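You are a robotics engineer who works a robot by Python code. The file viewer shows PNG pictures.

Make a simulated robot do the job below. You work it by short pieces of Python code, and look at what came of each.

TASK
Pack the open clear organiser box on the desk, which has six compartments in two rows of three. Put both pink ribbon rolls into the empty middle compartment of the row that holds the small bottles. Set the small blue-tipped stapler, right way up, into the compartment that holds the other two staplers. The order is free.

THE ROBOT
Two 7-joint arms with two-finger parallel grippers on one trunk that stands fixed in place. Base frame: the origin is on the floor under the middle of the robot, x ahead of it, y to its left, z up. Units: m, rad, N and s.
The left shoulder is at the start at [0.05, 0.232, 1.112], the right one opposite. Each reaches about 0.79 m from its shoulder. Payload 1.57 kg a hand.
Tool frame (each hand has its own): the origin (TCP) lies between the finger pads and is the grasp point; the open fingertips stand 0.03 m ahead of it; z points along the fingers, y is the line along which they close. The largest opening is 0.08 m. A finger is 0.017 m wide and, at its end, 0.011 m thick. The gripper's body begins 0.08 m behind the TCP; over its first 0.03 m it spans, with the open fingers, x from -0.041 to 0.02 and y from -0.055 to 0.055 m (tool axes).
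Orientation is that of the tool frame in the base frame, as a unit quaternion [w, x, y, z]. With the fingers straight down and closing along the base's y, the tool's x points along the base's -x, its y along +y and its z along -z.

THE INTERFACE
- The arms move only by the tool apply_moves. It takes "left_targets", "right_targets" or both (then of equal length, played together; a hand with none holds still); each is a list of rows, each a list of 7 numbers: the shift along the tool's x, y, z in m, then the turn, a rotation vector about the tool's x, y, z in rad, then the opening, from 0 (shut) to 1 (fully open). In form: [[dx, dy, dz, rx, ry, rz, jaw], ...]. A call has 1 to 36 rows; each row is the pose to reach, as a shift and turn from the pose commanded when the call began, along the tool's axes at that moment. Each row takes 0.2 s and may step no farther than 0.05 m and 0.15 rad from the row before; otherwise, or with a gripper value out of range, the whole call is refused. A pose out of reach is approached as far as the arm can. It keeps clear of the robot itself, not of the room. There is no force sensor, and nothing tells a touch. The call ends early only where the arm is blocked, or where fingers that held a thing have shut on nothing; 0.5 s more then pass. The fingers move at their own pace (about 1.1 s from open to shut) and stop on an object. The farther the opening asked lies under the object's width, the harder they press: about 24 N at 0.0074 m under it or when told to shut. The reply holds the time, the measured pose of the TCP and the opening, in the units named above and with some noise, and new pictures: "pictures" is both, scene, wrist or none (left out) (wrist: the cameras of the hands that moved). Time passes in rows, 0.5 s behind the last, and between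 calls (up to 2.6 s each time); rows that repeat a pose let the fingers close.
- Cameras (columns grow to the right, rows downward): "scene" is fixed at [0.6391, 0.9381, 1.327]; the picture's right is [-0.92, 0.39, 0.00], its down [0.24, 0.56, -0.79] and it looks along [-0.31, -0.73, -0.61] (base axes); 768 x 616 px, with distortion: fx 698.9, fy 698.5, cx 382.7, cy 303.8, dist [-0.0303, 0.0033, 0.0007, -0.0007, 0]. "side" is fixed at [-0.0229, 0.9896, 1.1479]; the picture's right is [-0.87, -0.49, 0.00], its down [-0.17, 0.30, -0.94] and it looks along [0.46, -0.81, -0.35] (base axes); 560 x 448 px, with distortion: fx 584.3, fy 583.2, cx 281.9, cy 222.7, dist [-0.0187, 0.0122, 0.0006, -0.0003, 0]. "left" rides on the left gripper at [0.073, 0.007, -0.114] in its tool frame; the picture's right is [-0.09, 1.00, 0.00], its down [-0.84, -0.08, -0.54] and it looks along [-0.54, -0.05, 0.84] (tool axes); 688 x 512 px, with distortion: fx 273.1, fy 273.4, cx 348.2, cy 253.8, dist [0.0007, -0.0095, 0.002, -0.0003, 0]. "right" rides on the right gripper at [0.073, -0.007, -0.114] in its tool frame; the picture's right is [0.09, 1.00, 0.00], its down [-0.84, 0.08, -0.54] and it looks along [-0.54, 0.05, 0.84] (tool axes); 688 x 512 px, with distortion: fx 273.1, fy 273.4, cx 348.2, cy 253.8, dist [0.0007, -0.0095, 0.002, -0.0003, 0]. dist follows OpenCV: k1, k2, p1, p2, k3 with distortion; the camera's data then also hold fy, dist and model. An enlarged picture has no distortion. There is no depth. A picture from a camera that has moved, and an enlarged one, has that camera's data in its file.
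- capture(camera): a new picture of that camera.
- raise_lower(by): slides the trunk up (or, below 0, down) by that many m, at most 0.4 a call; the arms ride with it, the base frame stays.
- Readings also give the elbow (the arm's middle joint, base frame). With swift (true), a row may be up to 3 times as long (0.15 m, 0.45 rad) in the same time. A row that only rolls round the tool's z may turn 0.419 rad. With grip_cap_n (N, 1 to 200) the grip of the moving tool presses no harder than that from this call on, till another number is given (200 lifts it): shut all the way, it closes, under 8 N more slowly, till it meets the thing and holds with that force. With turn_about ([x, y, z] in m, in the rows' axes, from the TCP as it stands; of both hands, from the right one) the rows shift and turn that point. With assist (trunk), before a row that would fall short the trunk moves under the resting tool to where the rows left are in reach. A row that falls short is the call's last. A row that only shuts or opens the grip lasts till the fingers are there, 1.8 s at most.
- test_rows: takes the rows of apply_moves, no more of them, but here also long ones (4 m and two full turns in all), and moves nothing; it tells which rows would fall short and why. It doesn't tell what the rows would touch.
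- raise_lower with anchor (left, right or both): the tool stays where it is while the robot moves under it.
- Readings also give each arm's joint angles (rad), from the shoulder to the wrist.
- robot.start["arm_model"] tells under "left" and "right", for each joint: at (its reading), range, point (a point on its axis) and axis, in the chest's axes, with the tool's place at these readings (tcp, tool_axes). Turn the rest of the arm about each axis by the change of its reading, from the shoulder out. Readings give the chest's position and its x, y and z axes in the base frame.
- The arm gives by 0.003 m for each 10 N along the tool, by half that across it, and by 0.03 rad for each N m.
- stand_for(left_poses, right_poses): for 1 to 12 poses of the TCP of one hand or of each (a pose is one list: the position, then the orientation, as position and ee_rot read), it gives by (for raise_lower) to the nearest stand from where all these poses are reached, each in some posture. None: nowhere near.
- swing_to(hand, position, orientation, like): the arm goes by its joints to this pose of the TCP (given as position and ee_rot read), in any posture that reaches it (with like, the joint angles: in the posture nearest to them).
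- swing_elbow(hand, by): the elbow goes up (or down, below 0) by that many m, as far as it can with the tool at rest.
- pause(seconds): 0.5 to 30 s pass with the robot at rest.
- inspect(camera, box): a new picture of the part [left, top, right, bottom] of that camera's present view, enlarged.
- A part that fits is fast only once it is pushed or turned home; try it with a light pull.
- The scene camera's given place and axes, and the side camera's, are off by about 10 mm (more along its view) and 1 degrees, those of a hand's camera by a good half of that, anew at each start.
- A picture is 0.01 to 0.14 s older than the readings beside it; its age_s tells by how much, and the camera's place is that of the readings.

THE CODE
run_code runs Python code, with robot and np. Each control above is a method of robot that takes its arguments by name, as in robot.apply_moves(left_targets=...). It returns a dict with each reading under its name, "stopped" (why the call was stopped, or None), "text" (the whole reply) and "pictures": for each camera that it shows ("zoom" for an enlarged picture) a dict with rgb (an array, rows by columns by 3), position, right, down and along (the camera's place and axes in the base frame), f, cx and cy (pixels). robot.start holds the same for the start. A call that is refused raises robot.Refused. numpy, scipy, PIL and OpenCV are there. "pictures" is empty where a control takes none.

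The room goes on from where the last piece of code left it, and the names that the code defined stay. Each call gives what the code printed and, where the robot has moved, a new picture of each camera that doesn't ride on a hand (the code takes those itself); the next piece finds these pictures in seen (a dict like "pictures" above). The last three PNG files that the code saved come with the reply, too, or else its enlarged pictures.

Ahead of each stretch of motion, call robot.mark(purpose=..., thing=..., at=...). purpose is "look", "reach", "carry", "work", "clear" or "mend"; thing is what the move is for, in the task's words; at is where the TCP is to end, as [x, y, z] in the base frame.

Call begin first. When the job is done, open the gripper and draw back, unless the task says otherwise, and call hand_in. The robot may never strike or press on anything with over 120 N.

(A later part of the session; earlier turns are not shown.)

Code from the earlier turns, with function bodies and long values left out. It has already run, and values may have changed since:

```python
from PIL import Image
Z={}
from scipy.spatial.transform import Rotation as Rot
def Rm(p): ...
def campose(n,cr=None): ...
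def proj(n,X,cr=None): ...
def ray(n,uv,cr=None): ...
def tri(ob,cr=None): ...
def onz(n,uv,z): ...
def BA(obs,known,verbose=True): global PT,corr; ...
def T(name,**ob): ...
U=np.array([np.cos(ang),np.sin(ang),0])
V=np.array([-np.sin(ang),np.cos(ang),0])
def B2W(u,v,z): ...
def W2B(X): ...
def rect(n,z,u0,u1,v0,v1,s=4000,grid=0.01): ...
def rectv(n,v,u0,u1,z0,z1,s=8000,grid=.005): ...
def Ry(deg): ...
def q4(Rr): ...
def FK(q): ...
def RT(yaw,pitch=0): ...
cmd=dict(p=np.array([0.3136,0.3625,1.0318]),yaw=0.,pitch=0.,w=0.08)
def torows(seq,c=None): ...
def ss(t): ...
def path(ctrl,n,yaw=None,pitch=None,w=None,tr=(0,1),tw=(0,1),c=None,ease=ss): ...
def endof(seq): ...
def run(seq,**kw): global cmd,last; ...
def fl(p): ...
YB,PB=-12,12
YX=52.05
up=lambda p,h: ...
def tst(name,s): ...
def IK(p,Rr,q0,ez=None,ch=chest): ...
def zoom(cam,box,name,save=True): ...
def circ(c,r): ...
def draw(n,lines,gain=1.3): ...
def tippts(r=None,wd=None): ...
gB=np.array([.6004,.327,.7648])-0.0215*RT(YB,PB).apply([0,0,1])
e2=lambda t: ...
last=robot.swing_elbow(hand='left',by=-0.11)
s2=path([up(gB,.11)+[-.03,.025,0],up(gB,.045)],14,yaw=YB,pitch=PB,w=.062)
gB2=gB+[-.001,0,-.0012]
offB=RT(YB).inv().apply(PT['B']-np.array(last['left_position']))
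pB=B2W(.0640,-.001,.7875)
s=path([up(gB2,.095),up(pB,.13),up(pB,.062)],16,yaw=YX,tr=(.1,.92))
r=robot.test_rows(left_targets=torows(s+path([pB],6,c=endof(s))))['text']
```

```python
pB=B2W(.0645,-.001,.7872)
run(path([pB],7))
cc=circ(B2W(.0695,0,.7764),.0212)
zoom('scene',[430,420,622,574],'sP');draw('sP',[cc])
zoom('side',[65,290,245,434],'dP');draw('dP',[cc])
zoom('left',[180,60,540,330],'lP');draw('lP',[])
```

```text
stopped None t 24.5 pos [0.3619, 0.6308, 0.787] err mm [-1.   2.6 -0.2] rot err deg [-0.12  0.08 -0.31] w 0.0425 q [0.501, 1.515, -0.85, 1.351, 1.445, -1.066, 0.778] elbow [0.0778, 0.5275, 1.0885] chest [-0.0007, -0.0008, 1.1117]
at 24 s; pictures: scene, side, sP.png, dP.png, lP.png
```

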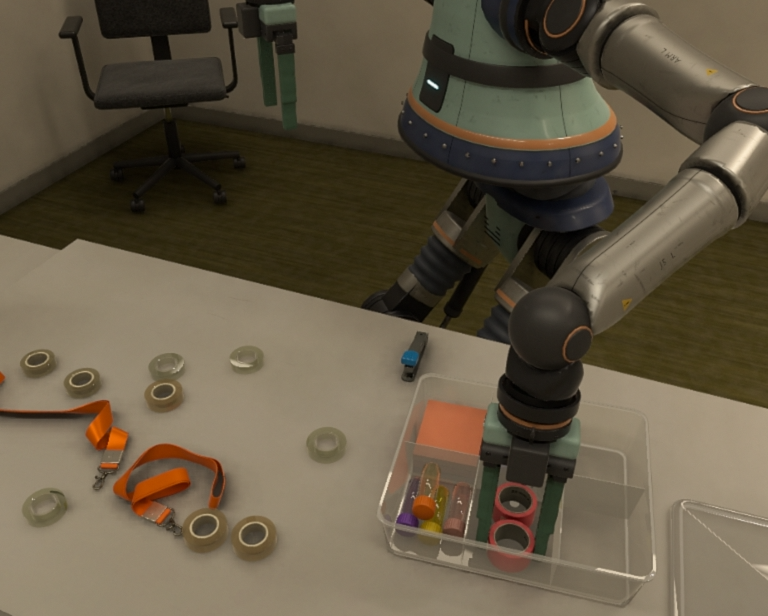

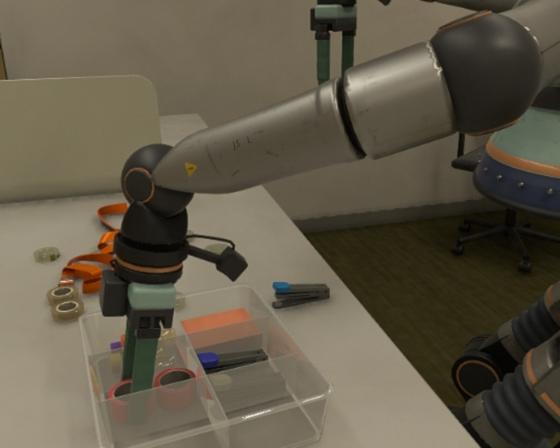

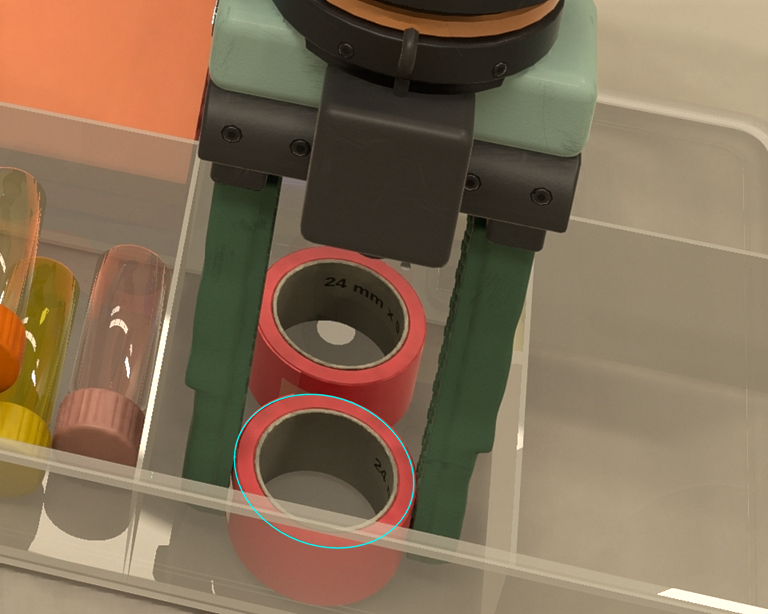

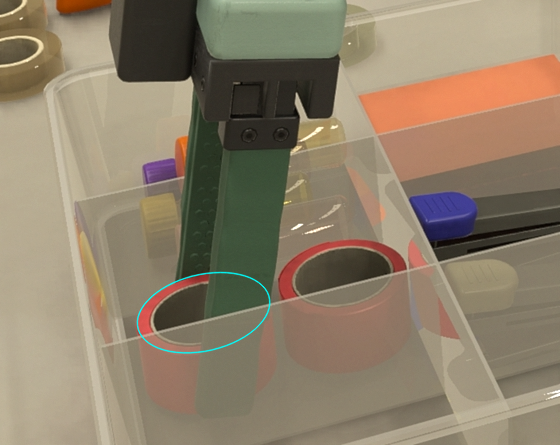

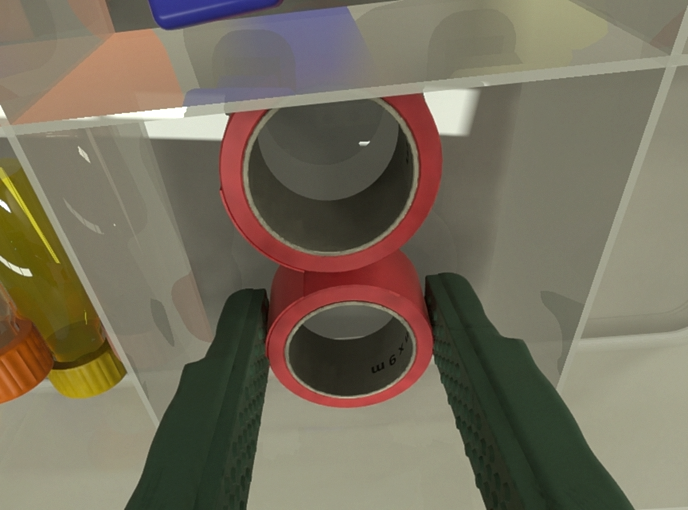

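```python
YS=51.0
gS=B2W(-.1545,-.1496,.8035)
s0=[(pB,YX,PB,.048)];c0=endof(s0)
s1=path([up(pB,.065)-.004*U],4,c=c0,ease=lambda t:t**1.6);c1=endof(s1)
s2=path([up(pB,.10)-.008*U,up(gS,.09)+.02*U+.012*V,up(gS,.035)],11,yaw=YS,pitch=0,w=.036,c=c1,tr=(.03,.9),tw=(.2,.8),ease=e2)
s=s0+s1+s2
print(np.round([W2B(x[0]) for x in s],3).tolist())
pS=B2W(-.076,.005,.8065)
s3=path([gS],4,c=endof(s));s4=path([up(gS,.11),up(pS,.11),up(pS,.065)],8,yaw=YX-180,c=endof(s3))
r=robot.test_rows(left_targets=torows(s+s3+s4+path([pS],3,c=endof(s4))))['text'];print(r)
if 'every' in r:
    robot.mark(purpose='reach',thing='small blue-tipped stapler',at=fl(gS))
    run(s)
    zoom('scene',[350,285,480,389],'sS');draw('sS',tippts())
    zoom('side',[245,245,338,319],'dS');draw('dS',tippts())
    zoom('left',[170,20,550,305],'lS');draw('lS',tippts()+[x-[0,0,.035] for x in tippts()])
```

```text
[[0.064, -0.001, 0.787], [0.064, -0.001, 0.794], [0.063, -0.001, 0.809], [0.062, -0.001, 0.828], [0.06, -0.001, 0.852], [0.052, -0.006, 0.869], [0.032, -0.019, 0.88], [0.007, -0.037, 0.886], [-0.022, -0.057, 0.889], [-0.052, -0.078, 0.891], [-0.081, -0.099, 0.888], [-0.108, -0.118, 0.882], [-0.13, -0.134, 0.871], [-0.145, -0.144, 0.856], [-0.152, -0.148, 0.844], [-0.154, -0.15, 0.838]]
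every row is in reach
stopped None t 28.2 pos [0.3454, 0.3649, 0.8366] err mm [ 0.   0.8 -1.9] rot err deg [ 0.21  0.1  -0.07] w 0.0363 q [0.632, 1.363, -0.768, 2.073, 1.36, -1.545, 1.531] elbow [0.1072, 0.5195, 1.0603] chest [-0.0007, -0.0007, 1.112]
at 28 s; pictures: scene, side, sS.png, dS.png, lS.png
```

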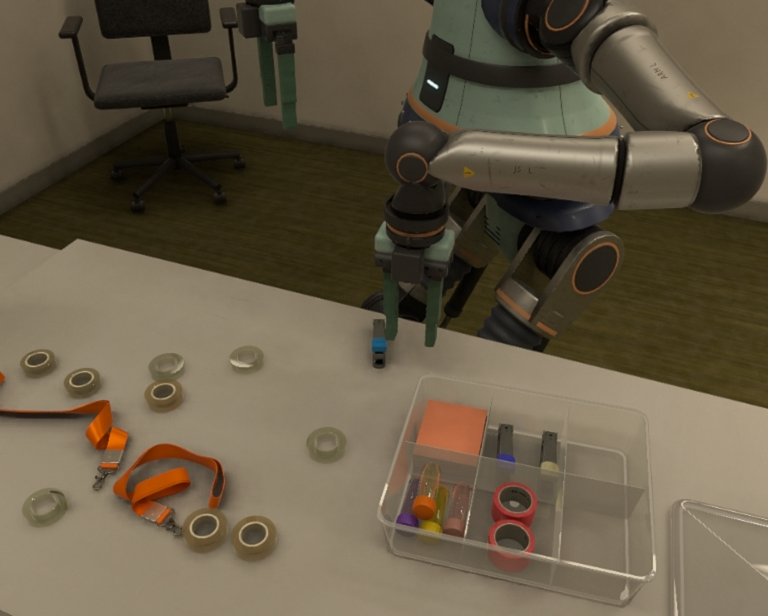

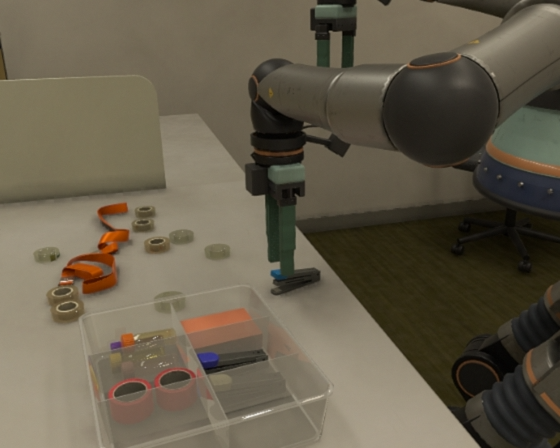

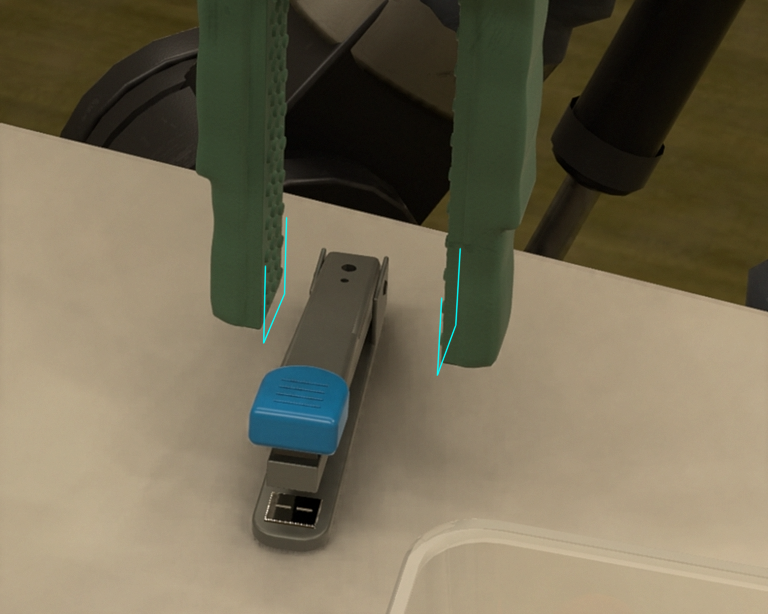

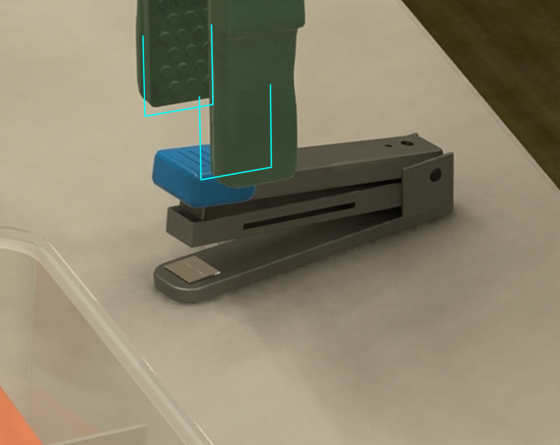

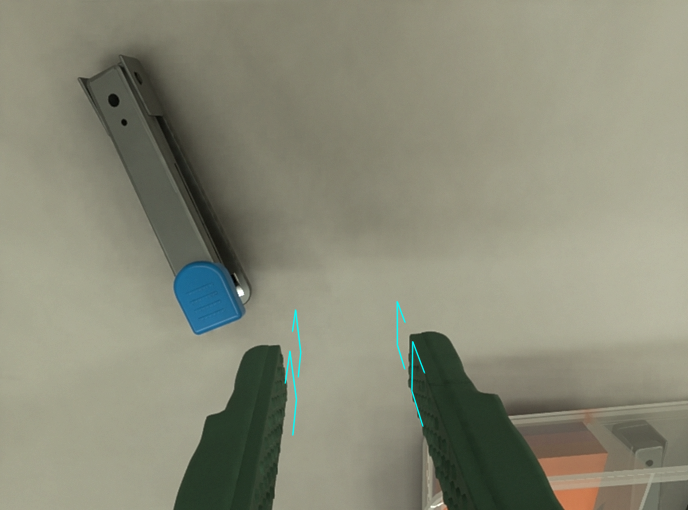

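```python
a=zoom('scene',[315,290,445,394],'sS')
zoom('side',[250,243,343,317],'dS')
zoom('left',[170,20,450,230],'lS')
zoom('right',[480,40,640,160],'rS',False)
b=zoom('scene',[315,290,445,394],'sS2',False)
def bluec(p):
    im=p['rgb'].astype(int);m=(im[...,2]-im[...,0]>50)&(im[...,1]-im[...,0]>25);ys,xs=np.nonzero(m);return xs.mean(),ys.mean(),len(xs)
print(bluec(a),bluec(b))
```

```text
(np.float64(376.2232783058196), np.float64(322.0708687677172), 5997) (np.float64(376.18481351396554), np.float64(321.9110219100184), 5979)
at 28 s; pictures: sS.png, dS.png, lS.png
```

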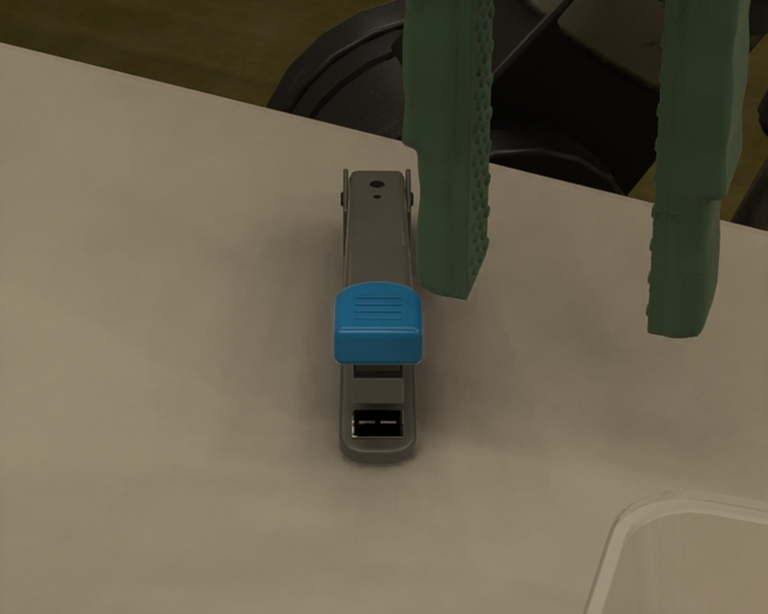

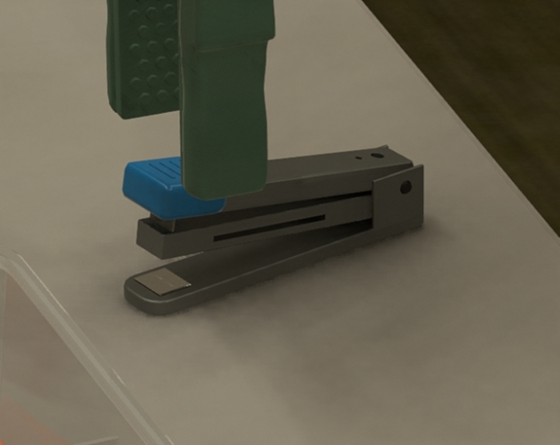

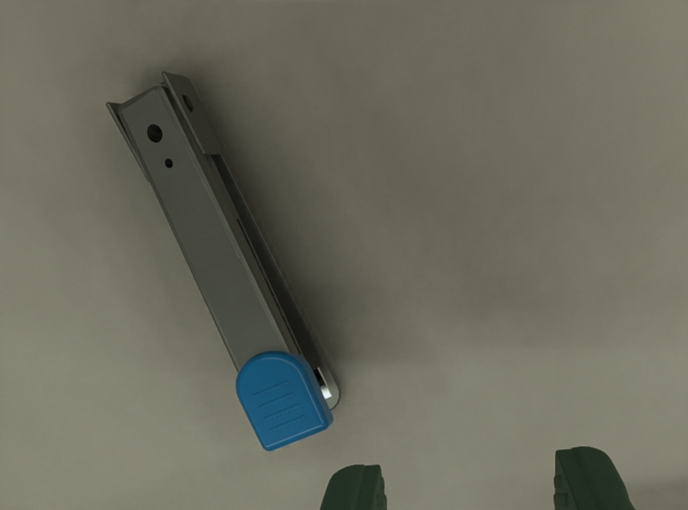

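```python
h1=T('h1',sS=(377,184),dS=(377,155.5));an=T('anvil',sS=(377.5,423),dS=(162,281))
print('hand cam',onz('lS',(154.5,133),.7687),onz('lS',(300,438),.783))
h1o=PT['h1'];ano=np.array([.3472,.366,.7539])
yo=np.degrees(np.arctan2(*(ano-h1o)[[1,0]]));yn=np.degrees(np.arctan2(*(an-h1)[[1,0]]));print(yo,yn,np.linalg.norm(ano-h1o),np.linalg.norm(an-h1))
gS2=an+Rot.from_euler('z',yn-yo,degrees=True).apply(gS-ano);gS2[2]=gS[2];YS=float(yn);print(gS2,W2B(gS2))
print('fingertip corner',T('ft',sS=(467,299),dS=(122,120)),cmd['p']+RT(cmd['yaw']).apply([-.0083,-.018,.03]))
if abs(h1[2]-.7687)<.002 and abs(an[2]-.7539)<.002:
    robot.mark(purpose='reach',thing='small blue-tipped stapler',at=fl(gS2))
    run(path([up(gS2,.035),up(gS2,.022)],5,yaw=YS))
    zoom('scene',[315,290,445,394],'sS');draw('sS',tippts())
    zoom('side',[250,233,343,307],'dS');draw('dS',tippts())
    zoom('left',[190,20,530,275],'lS');draw('lS',tippts()+[x-[0,0,.022] for x in tippts()])
```

```text
h1 [0.3451 0.266  0.7656] {'sS': [-0.1, 3.1], 'dS': [1.4, -2.5]}
anvil [0.3713 0.3284 0.7524] {'sS': [-0.0, 4.1], 'dS': [1.9, -3.1]}
hand cam [0.3477 0.2664 0.7687] [0.3729 0.3309 0.783 ]
50.77029011933385 67.20555301613625 0.06690512394810097 0.06892651919120302
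[0.3701 0.3261 0.8035] [-0.1693 -0.1925  0.8035]
ft [0.3642 0.3573 0.8078] {'sS': [-0.0, 1.0], 'dS': [0.4, -0.7]}
fingertip corner [0.3642 0.3573 0.8078] [0.3646 0.3592 0.8085]
at 28 s; pictures: none, as the robot has not moved
```

```python
old={n:bluec(Z[n]) for n in('sS','dS','lS')}
print({n:Z[n]['age_s'] for n in('sS','dS','lS')})
for c in('scene','side','left'):print(robot.capture(camera=c)['pictures'][c]['age_s'])
zoom('scene',[315,290,445,394],'sS')
zoom('side',[250,243,343,317],'dS')
zoom('left',[170,20,450,230],'lS')
for n in old:print(n,old[n],bluec(Z[n]),Z[n]['age_s'])
print(onz('sS',(377,184),.7687),onz('sS',(377.5,423),.7539))
```

```text
{'sS': 0.055, 'dS': 0.082, 'lS': 0.025}
0.055
0.082
0.025
sS (np.float64(376.2232783058196), np.float64(322.0708687677172), 5997) (np.float64(376.17972273258727), np.float64(321.97728411558376), 5987) 0.055
dS (np.float64(154.3277731442869), np.float64(182.01668056713928), 2398) (np.float64(154.31746031746033), np.float64(181.97744360902254), 2394) 0.082
lS (np.float64(278.76911618669317), np.float64(399.69198940748095), 6042) (np.float64(278.76572092251536), np.float64(399.72075659532106), 6027) 0.025
[0.3462 0.2686 0.7687] [0.3715 0.3287 0.7539]
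at 28 s; pictures: sS.png, dS.png, lS.png
```

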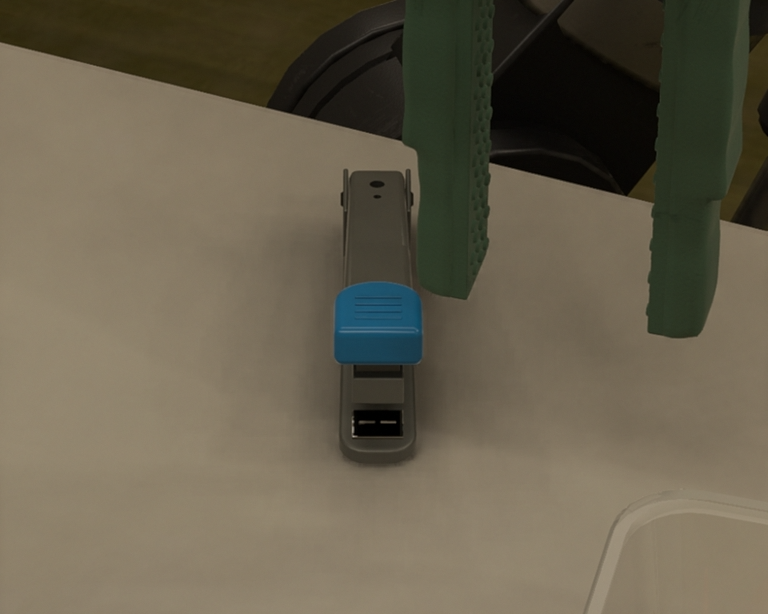

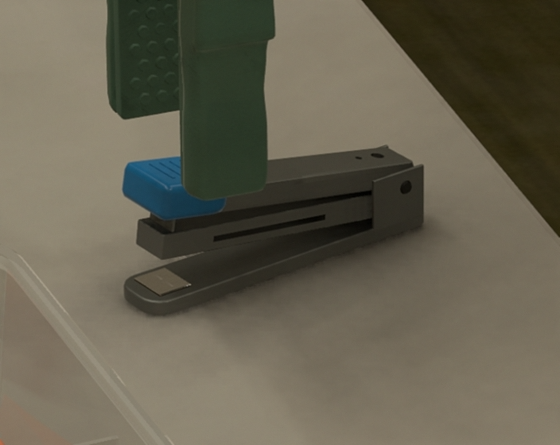

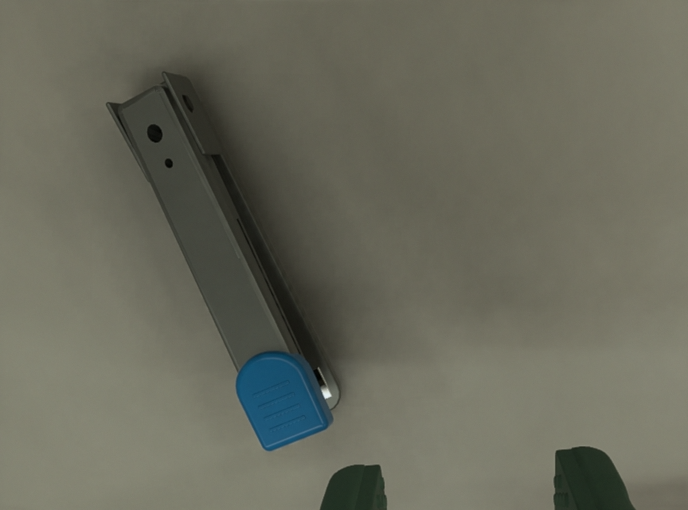

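```python
h1=onz('sS',(377,184),.7687);an=onz('sS',(377.5,423),.7539)
yn=np.degrees(np.arctan2(*(an-h1)[[1,0]]))
gS2=an+Rot.from_euler('z',yn-yo,degrees=True).apply(gS-ano);gS2[2]=gS[2];YS=float(yn);print(gS2,YS)
robot.mark(purpose='reach',thing='small blue-tipped stapler',at=fl(gS2))
run(path([up(gS2,.035),up(gS2,.024)],5,yaw=YS))
zoom('scene',[315,290,445,394],'sS');draw('sS',tippts())
zoom('side',[250,233,343,307],'dS');draw('dS',tippts())
zoom('left',[190,20,530,275],'lS');draw('lS',tippts()+[x-[0,0,.024] for x in tippts()])
```

```text
[0.3702 0.3264 0.8035] 67.2041985939292
stopped None t 29.8 pos [0.37, 0.3288, 0.8265] err mm [-0.2  2.4 -1. ] rot err deg [-0.03 -0.16 -0.21] w 0.0363 q [0.681, 1.171, -0.785, 2.018, 1.264, -1.644, 1.876] elbow [0.1392, 0.497, 1.0201] chest [-0.0008, -0.0007, 1.1119]
at 30 s; pictures: scene, side, sS.png, dS.png, lS.png
```

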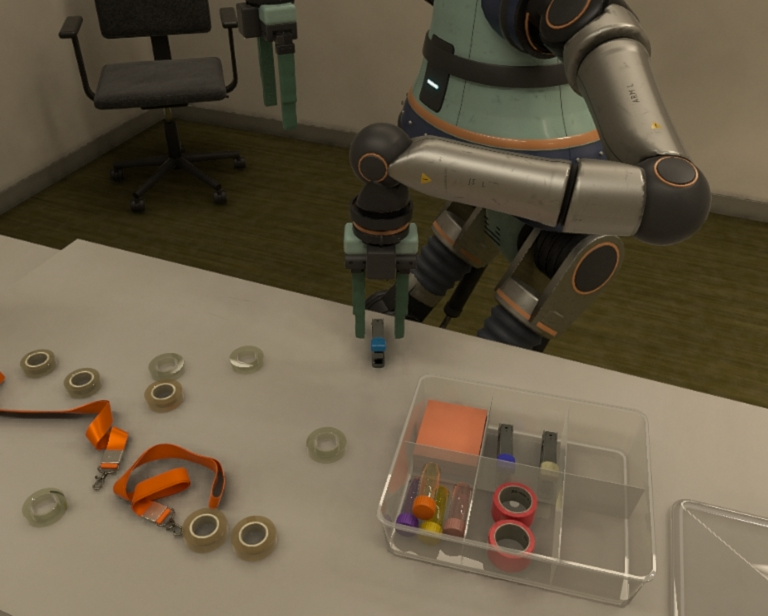

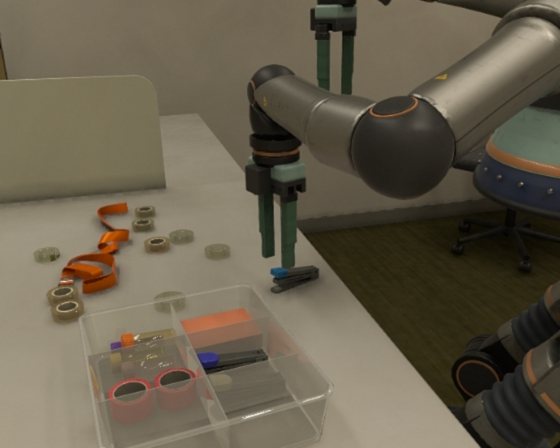

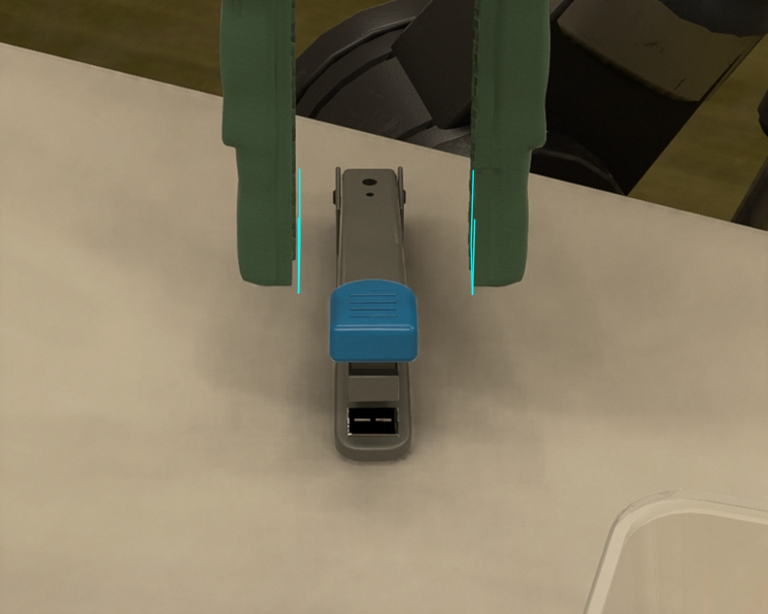

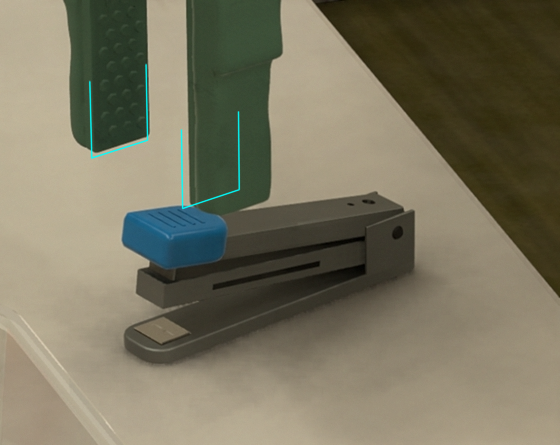

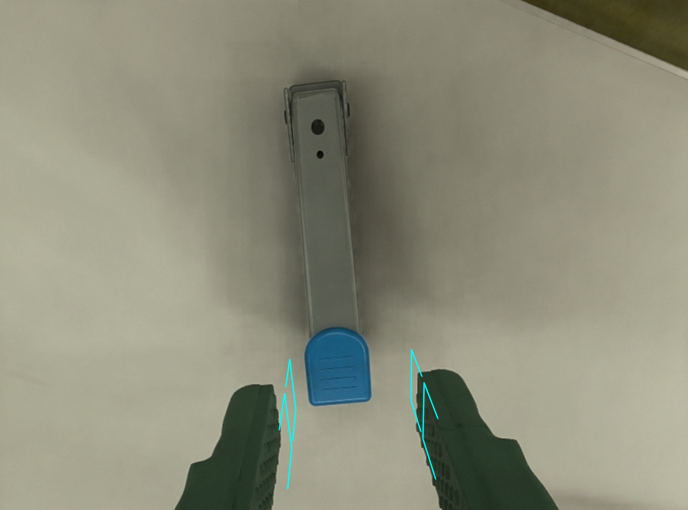

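```python
h1=T('h1',sS=(369.5,182),dS=(368,202));an=T('anvil',sS=(373,420.5),dS=(161.5,330))
ft=T('ft',sS=(291.5,287),dS=(95,153))
tcp=ft-RT(cmd['yaw']).apply([-.0083,-.0186,.03]);bias=tcp-cmd['p'];print('tcp seen',tcp,bias)
yn=np.degrees(np.arctan2(*(an-h1)[[1,0]]))
gS3=an+Rot.from_euler('z',yn-yo,degrees=True).apply(gS-ano);gS3[2]=.8035;YS=float(yn)+.2;print(gS3,YS)
if abs(h1[2]-.7687)<.0012 and abs(an[2]-.7539)<.0012 and np.linalg.norm(bias)<.003:
    gS3=gS3-bias
    robot.mark(purpose='reach',thing='small blue-tipped stapler',at=fl(gS3))
    s=path([gS3],4,yaw=YS,w=.028)
    run(s+[(gS3,YS,0,0.)])
    zoom('scene',[315,290,445,394],'sS');draw('sS',tippts())
    zoom('side',[250,233,343,307],'dS');draw('dS',tippts())
    zoom('left',[190,20,530,275],'lSg');draw('lSg',[])
```

```text
h1 [0.3475 0.2672 0.7686] {'sS': [-0.0, 0.0], 'dS': [0.0, -0.0]}
anvil [0.3722 0.3279 0.7541] {'sS': [-0.0, 0.3], 'dS': [0.1, -0.2]}
ft [0.3905 0.3269 0.7966] {'sS': [0.0, -0.5], 'dS': [-0.2, 0.3]}
tcp seen [0.3702 0.3265 0.8266] [-0.0001  0.0001 -0.0009]
[0.371  0.3256 0.8035] 68.03835577979541
stopped None t 31.5 pos [0.3722, 0.3269, 0.8037] err mm [ 1.1  1.4 -0.7] rot err deg [ 0.    0.   -0.05] w 0.0184 q [0.644, 1.147, -0.81, 1.988, 1.216, -1.6, 1.883] elbow [0.1437, 0.4939, 1.0146] chest [-0.0007, -0.0007, 1.1119]
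at 32 s; pictures: scene, side, sS.png, dS.png, lSg.png
```

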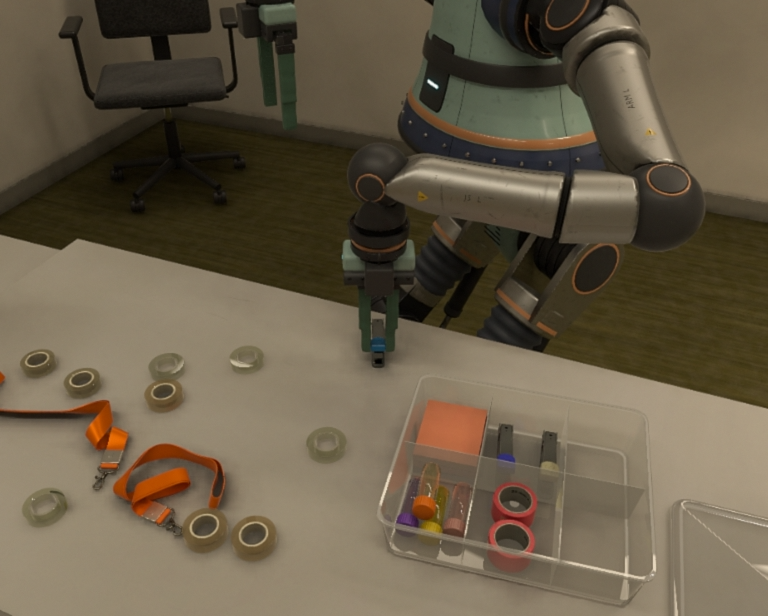

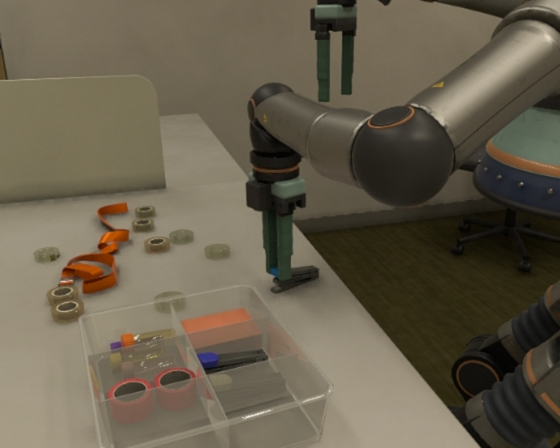

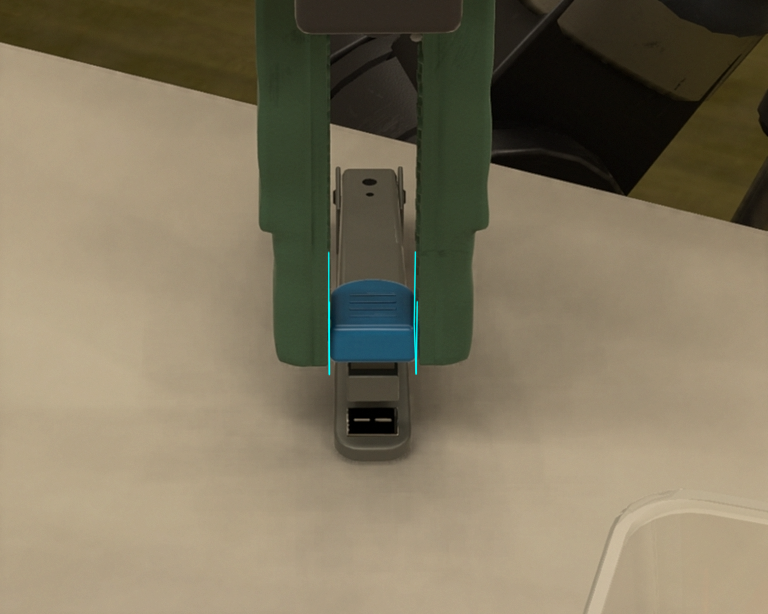

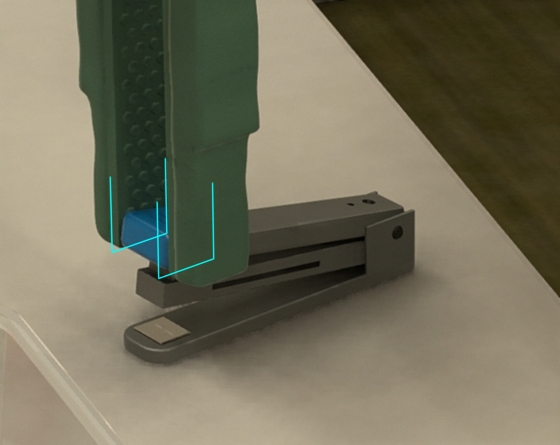

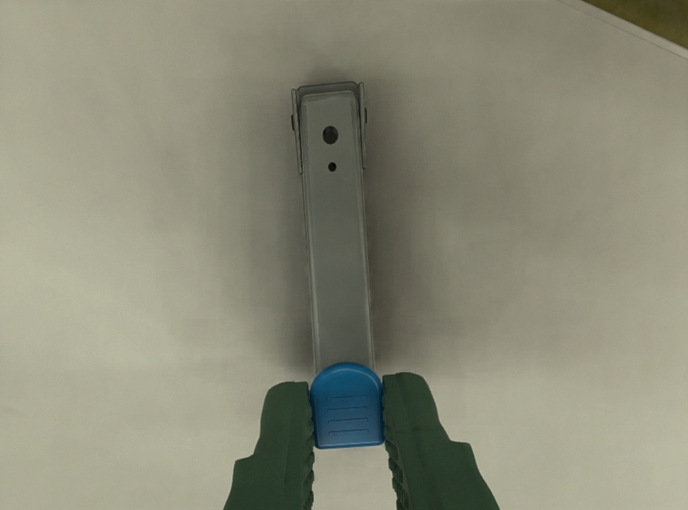

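```python
YP=YX+2.5-180
pS=B2W(-.0768,.0030,gS3[2]+.0031)
n=29
s=path([up(gS3,.115),up(pS,.125),up(pS,.066)],n,ease=lambda t:1-(1-ss(t**.8)))
wv=np.r_[0,.3,.7,np.ones(n-7),.8,.5,.2,0];ys=YS+(YP-YS)*np.cumsum(wv)/wv.sum()
s=[(p,float(y),pt,w) for (p,_,pt,w),y in zip(s,ys)]
print(np.radians(np.abs(np.diff(ys)).max()))
print(np.round([np.r_[W2B(x[0]),W2B(x[0]+RT(x[1]).apply([.072,0,.054]))] for x in s],3))
r=robot.test_rows(left_targets=torows(s+path([pS],6,c=endof(s))))['text'];print(r)
if 'every' in r:
    robot.mark(purpose='carry',thing='small blue-tipped stapler',at=fl(pS))
    run(s)
    zoom('scene',[455,360,615,488],'sT');draw('sT',tippts())
    zoom('side',[175,285,315,397],'dT');draw('dT',tippts())
    zoom('left',[190,20,530,275],'lT');draw('lT',[])
```

```text
0.1378370968419443
[[-0.169 -0.194  0.809 -0.238 -0.213  0.755]
 [-0.169 -0.193  0.817 -0.239 -0.21   0.763]
 [-0.169 -0.193  0.827 -0.24  -0.203  0.773]
 [-0.168 -0.191  0.839 -0.24  -0.191  0.785]
 [-0.167 -0.188  0.852 -0.238 -0.179  0.798]
 [-0.165 -0.184  0.866 -0.234 -0.165  0.812]
 [-0.162 -0.178  0.879 -0.228 -0.149  0.825]
 [-0.158 -0.169  0.892 -0.219 -0.132  0.838]
 [-0.153 -0.159  0.903 -0.209 -0.113  0.849]
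 [-0.147 -0.147  0.912 -0.196 -0.094  0.858]
 [-0.141 -0.133  0.918 -0.182 -0.074  0.864]
 [-0.134 -0.12   0.922 -0.167 -0.055  0.868]
 [-0.128 -0.106  0.925 -0.151 -0.038  0.871]
 [-0.121 -0.092  0.926 -0.135 -0.021  0.872]
 [-0.115 -0.078  0.927 -0.119 -0.006  0.873]
 [-0.109 -0.065  0.926 -0.103  0.007  0.872]
 [-0.103 -0.053  0.925 -0.087  0.018  0.871]
 [-0.098 -0.041  0.923 -0.072  0.026  0.869]
 [-0.092 -0.03   0.92  -0.058  0.033  0.866]
 [-0.088 -0.021  0.916 -0.046  0.037  0.862]
 [-0.084 -0.013  0.91  -0.034  0.039  0.856]
 [-0.081 -0.007  0.904 -0.025  0.038  0.85 ]
 [-0.079 -0.002  0.897 -0.017  0.034  0.843]
 [-0.078  0.001  0.89  -0.011  0.028  0.836]
 [-0.077  0.002  0.885 -0.008  0.02   0.831]
 [-0.077  0.003  0.88  -0.006  0.013  0.826]
 [-0.077  0.003  0.876 -0.005  0.008  0.822]
 [-0.077  0.003  0.874 -0.005  0.006  0.82 ]
 [-0.077  0.003  0.874 -0.005  0.006  0.82 ]]
left hand would fall short: row 25, 26, 27, 28, 29, 30, 31, 32, 33, 34, 35 (row 25: joint 2, 5, 7 at its end (1 is at the shoulder); short by 0.002 m and 0.611 rad; another posture of the arm reaches the last pose; with assist the robot looks for a place from which the rows are in reach)
at 32 s; pictures: scene, side
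```

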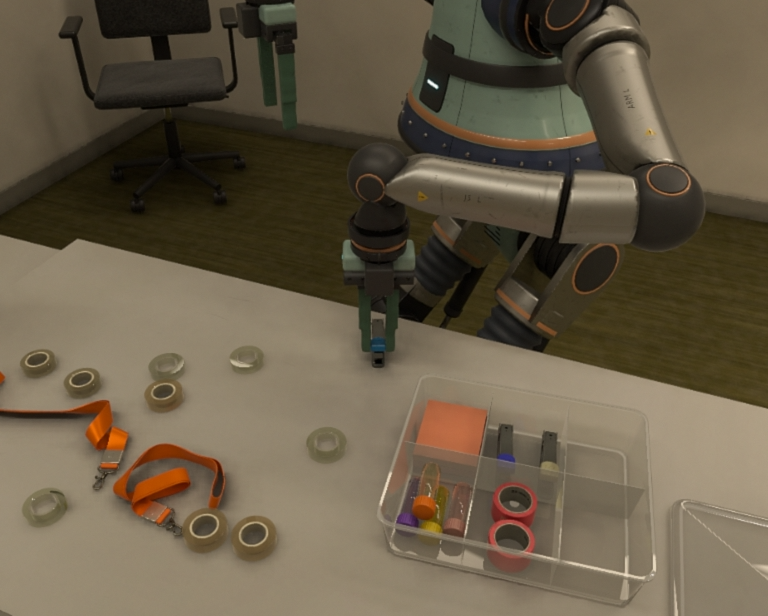

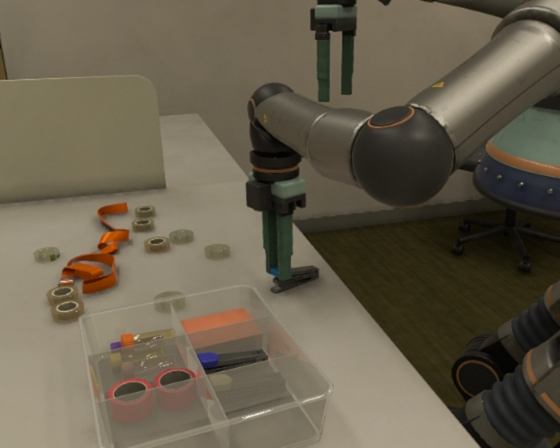

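```python
_torows=torows
def torows(seq,c=None):
    c=c or cmd;rows=_torows(seq,c)
    for row,(p,y,pt,w) in zip(rows,seq):
        if abs(pt)<1e-9 and abs(c['pitch'])<1e-9:row[3:6]=[0.,0.,float(-np.radians(y-c['yaw']))]
    return rows
s=s[:27]+s[28:]
print(np.round(torows(s)[20],3),np.round(_torows(s)[20],3),np.round(torows(s)[-1],3))
r=robot.test_rows(left_targets=torows(s+path([pS],6,c=endof(s))))['text'];print(r)
if 'every' in r:
    robot.mark(purpose='carry',thing='small blue-tipped stapler',at=fl(pS))
    run(s)
    zoom('scene',[455,360,615,488],'sT');draw('sT',tippts())
    zoom('side',[175,285,315,397],'dT');draw('dT',tippts())
    zoom('left',[190,20,530,275],'lT');draw('lT',[])
```

```text
[-0.131  0.15  -0.106  0.     0.     2.619  0.   ] [-0.131  0.15  -0.106  0.     0.     2.619  0.   ] [-0.143  0.164 -0.069  0.     0.     3.377  0.   ]
every row is in reach
stopped None t 37.5 pos [0.2749, 0.5209, 0.8735] err mm [ 2.1  1.7 -0. ] rot err deg [-0.05  0.1   0.22] w 0.0184 q [0.766, 1.899, -1.068, 1.918, 1.707, -1.237, -2.126] elbow [0.0036, 0.5172, 1.1725] chest [-0.0007, -0.0007, 1.1115]
at 38 s; pictures: scene, side, sT.png, dT.png, lT.png
```

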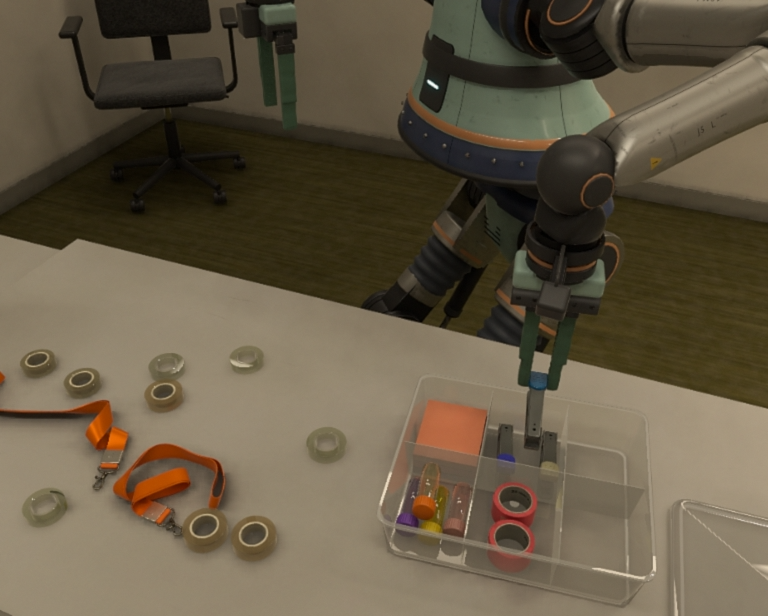

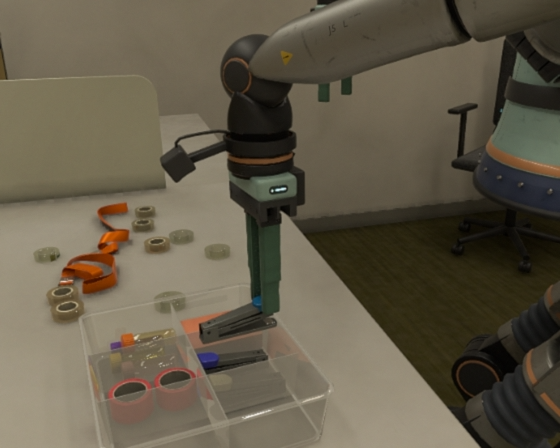

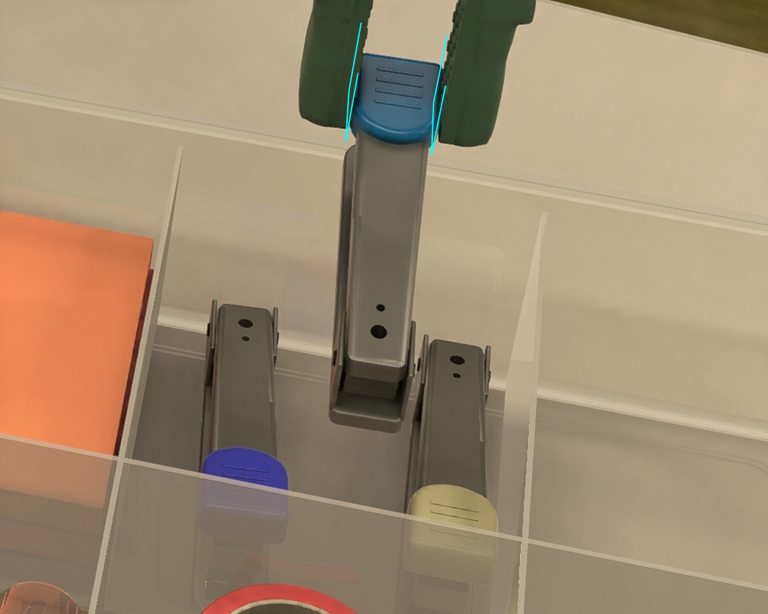

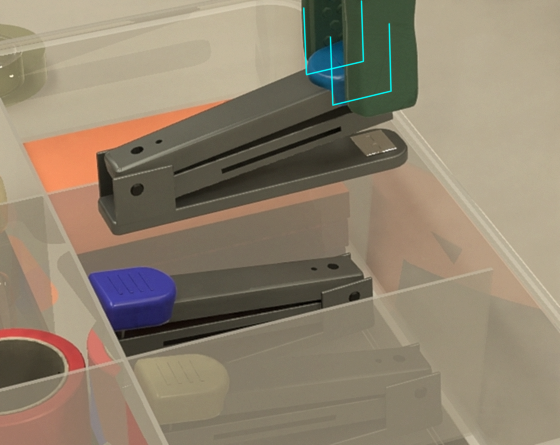

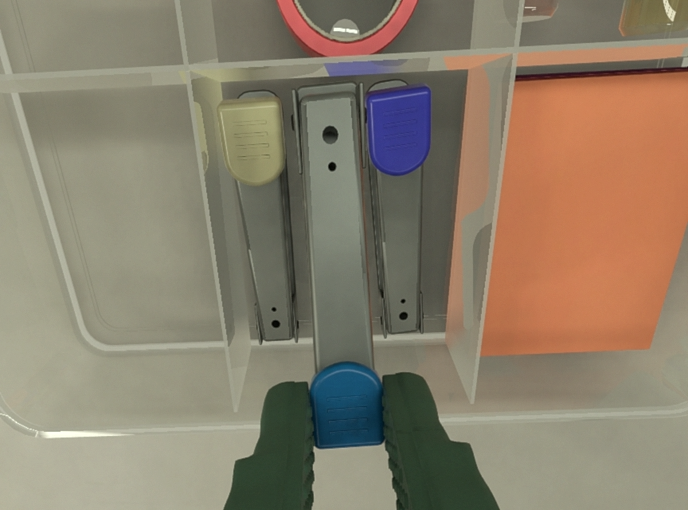

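```python
for nm,a,b in (('h1',(379,331.5),(137,150)),('h2',(380.5,307.5),(159,142)),('b1',(245.5,323.5),(333,267)),('y1',(457.5,360),(399,358))):
    print(W2B(T(nm,sT=a,dT=b)))
print('anvil',W2B(onz('dT',(374,143),.7539+.0691)))
print('cap',W2B(onz('sT',(401,58),.783+.0691)),'tcp',W2B(last['left_position']),W2B(cmd['p']))
Image.fromarray(rectv('dT',.012,-.10,.01,.80,.86)).save('r3.png')
```

```text
h1 [0.3085 0.5694 0.8387] {'sT': [0.0, 0.5], 'dT': [0.2, -0.3]}
[-0.0153  0.0058  0.8387]
h2 [0.305  0.5645 0.8395] {'sT': [0.1, 0.7], 'dT': [0.3, -0.5]}
[-0.0213  0.0055  0.8395]
b1 [0.292  0.5049 0.7717] {'sT': [0.0, 0.2], 'dT': [0.1, -0.2]}
[-0.0763 -0.021   0.7717]
y1 [0.253  0.5339 0.7721] {'sT': [-0.0, -0.1], 'dT': [-0.1, 0.1]}
[-0.0774  0.0277  0.7721]
anvil [-0.0814  0.0017  0.823 ]
cap [-0.0859  0.0028  0.8521] tcp [-0.0742  0.0024  0.8735] [-0.0768  0.003   0.8735]
at 38 s; pictures: r3.png
```

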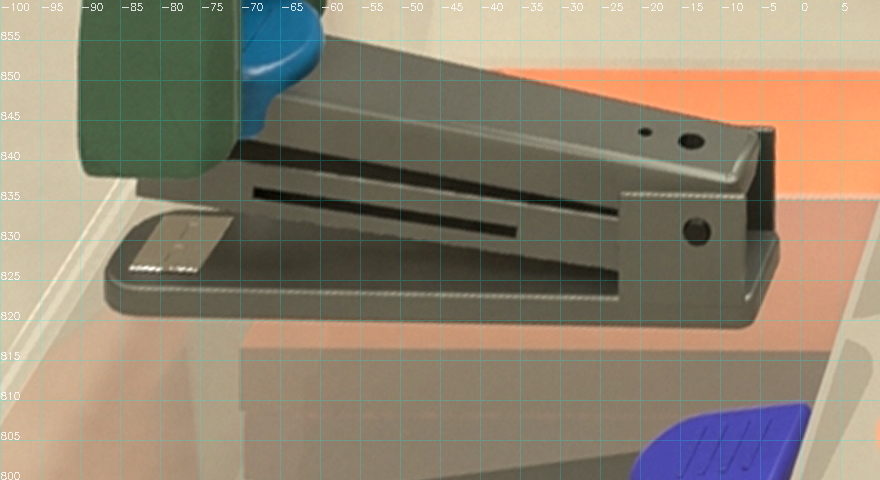

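```python
pS=B2W(-.0751,.0033,.8068)
robot.mark(purpose='carry',thing='small blue-tipped stapler',at=fl(pS))
run(path([pS],8))
zoom('scene',[455,375,615,503],'sT');draw('sT',[])
zoom('side',[175,310,315,422],'dT');draw('dT',[])
zoom('left',[190,20,530,275],'lT');draw('lT',[])
```

```text
stopped None t 39.5 pos [0.2744, 0.5231, 0.8063] err mm [ 0.8  2.4 -0.5] rot err deg [0.1  0.05 0.22] w 0.0184 q [0.689, 1.803, -1.182, 1.859, 1.618, -1.065, -2.101] elbow [0.0246, 0.5214, 1.1537] chest [-0.0006, -0.0007, 1.1115]
at 40 s; pictures: scene, side, sT.png, dT.png, lT.png
```

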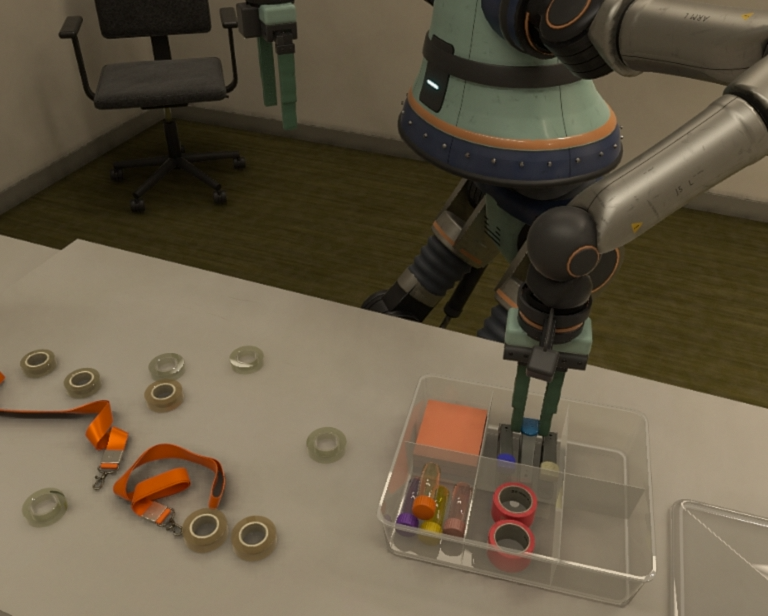

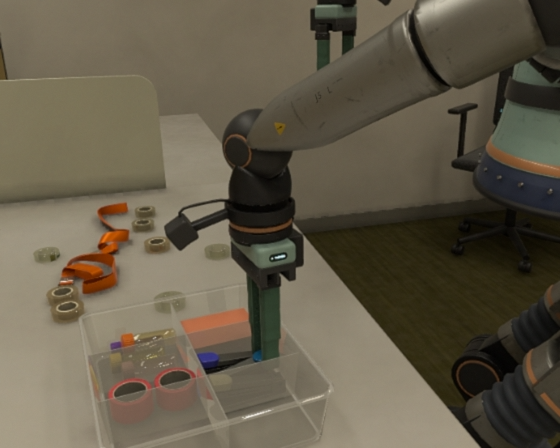

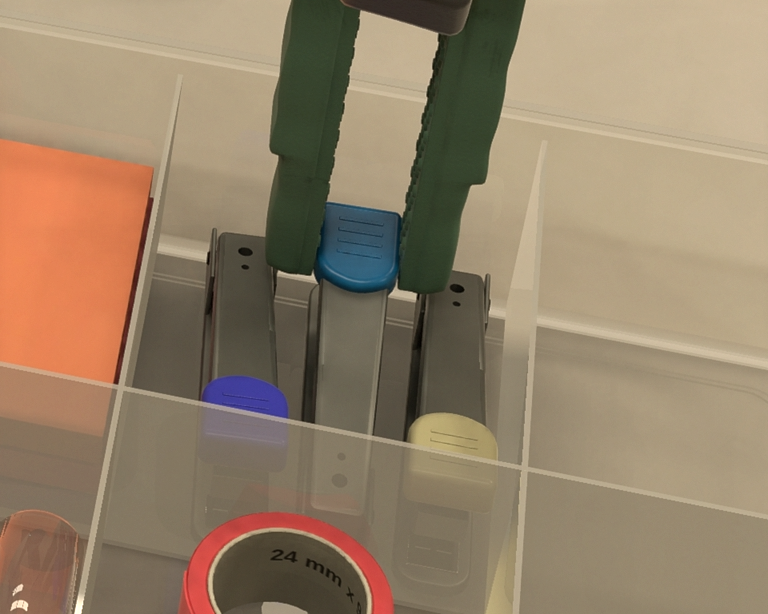

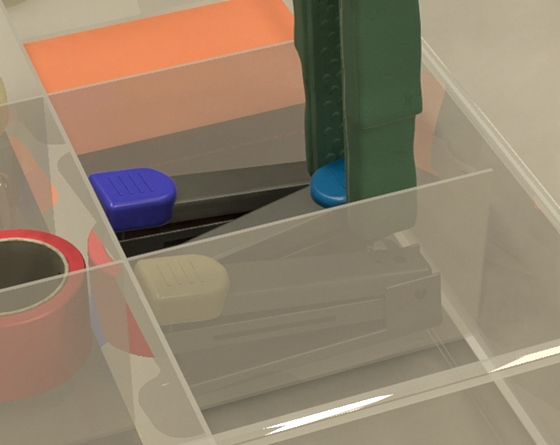

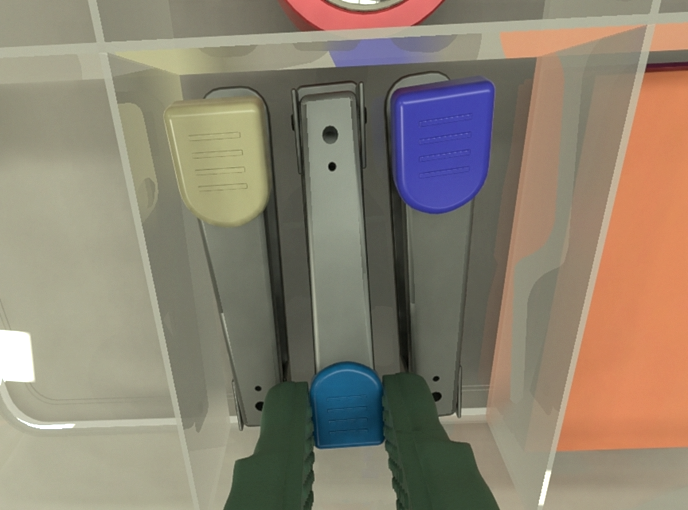

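```python
end=up(pS,.17)
s0=[(pS,YP,0,.030)]
s=s0+path([end],9,w=.08,tw=(.5,1),c=endof(s0))
r=robot.test_rows(left_targets=torows(s))['text'];print(r)
if 'every' in r:
    robot.mark(purpose='clear',thing='small blue-tipped stapler',at=fl(end))
    run(s)
    zoom('scene',[360,350,680,610],'sE')
    zoom('side',[60,250,350,448],'dE')
    zoom('left',[170,0,530,270],'lE')
```

```text
every row is in reach
stopped None t 42.2 pos [0.2728, 0.5241, 0.9771] err mm [-0.8  3.4  0.3] rot err deg [-0.15  0.05 -0.14] w 0.0794 q [0.855, 1.943, -0.817, 1.876, 1.826, -1.566, -2.164] elbow [-0.0095, 0.5133, 1.1851] chest [-0.0007, -0.0007, 1.1123]
at 42 s; pictures: scene, side, sE.png, dE.png, lE.png
```

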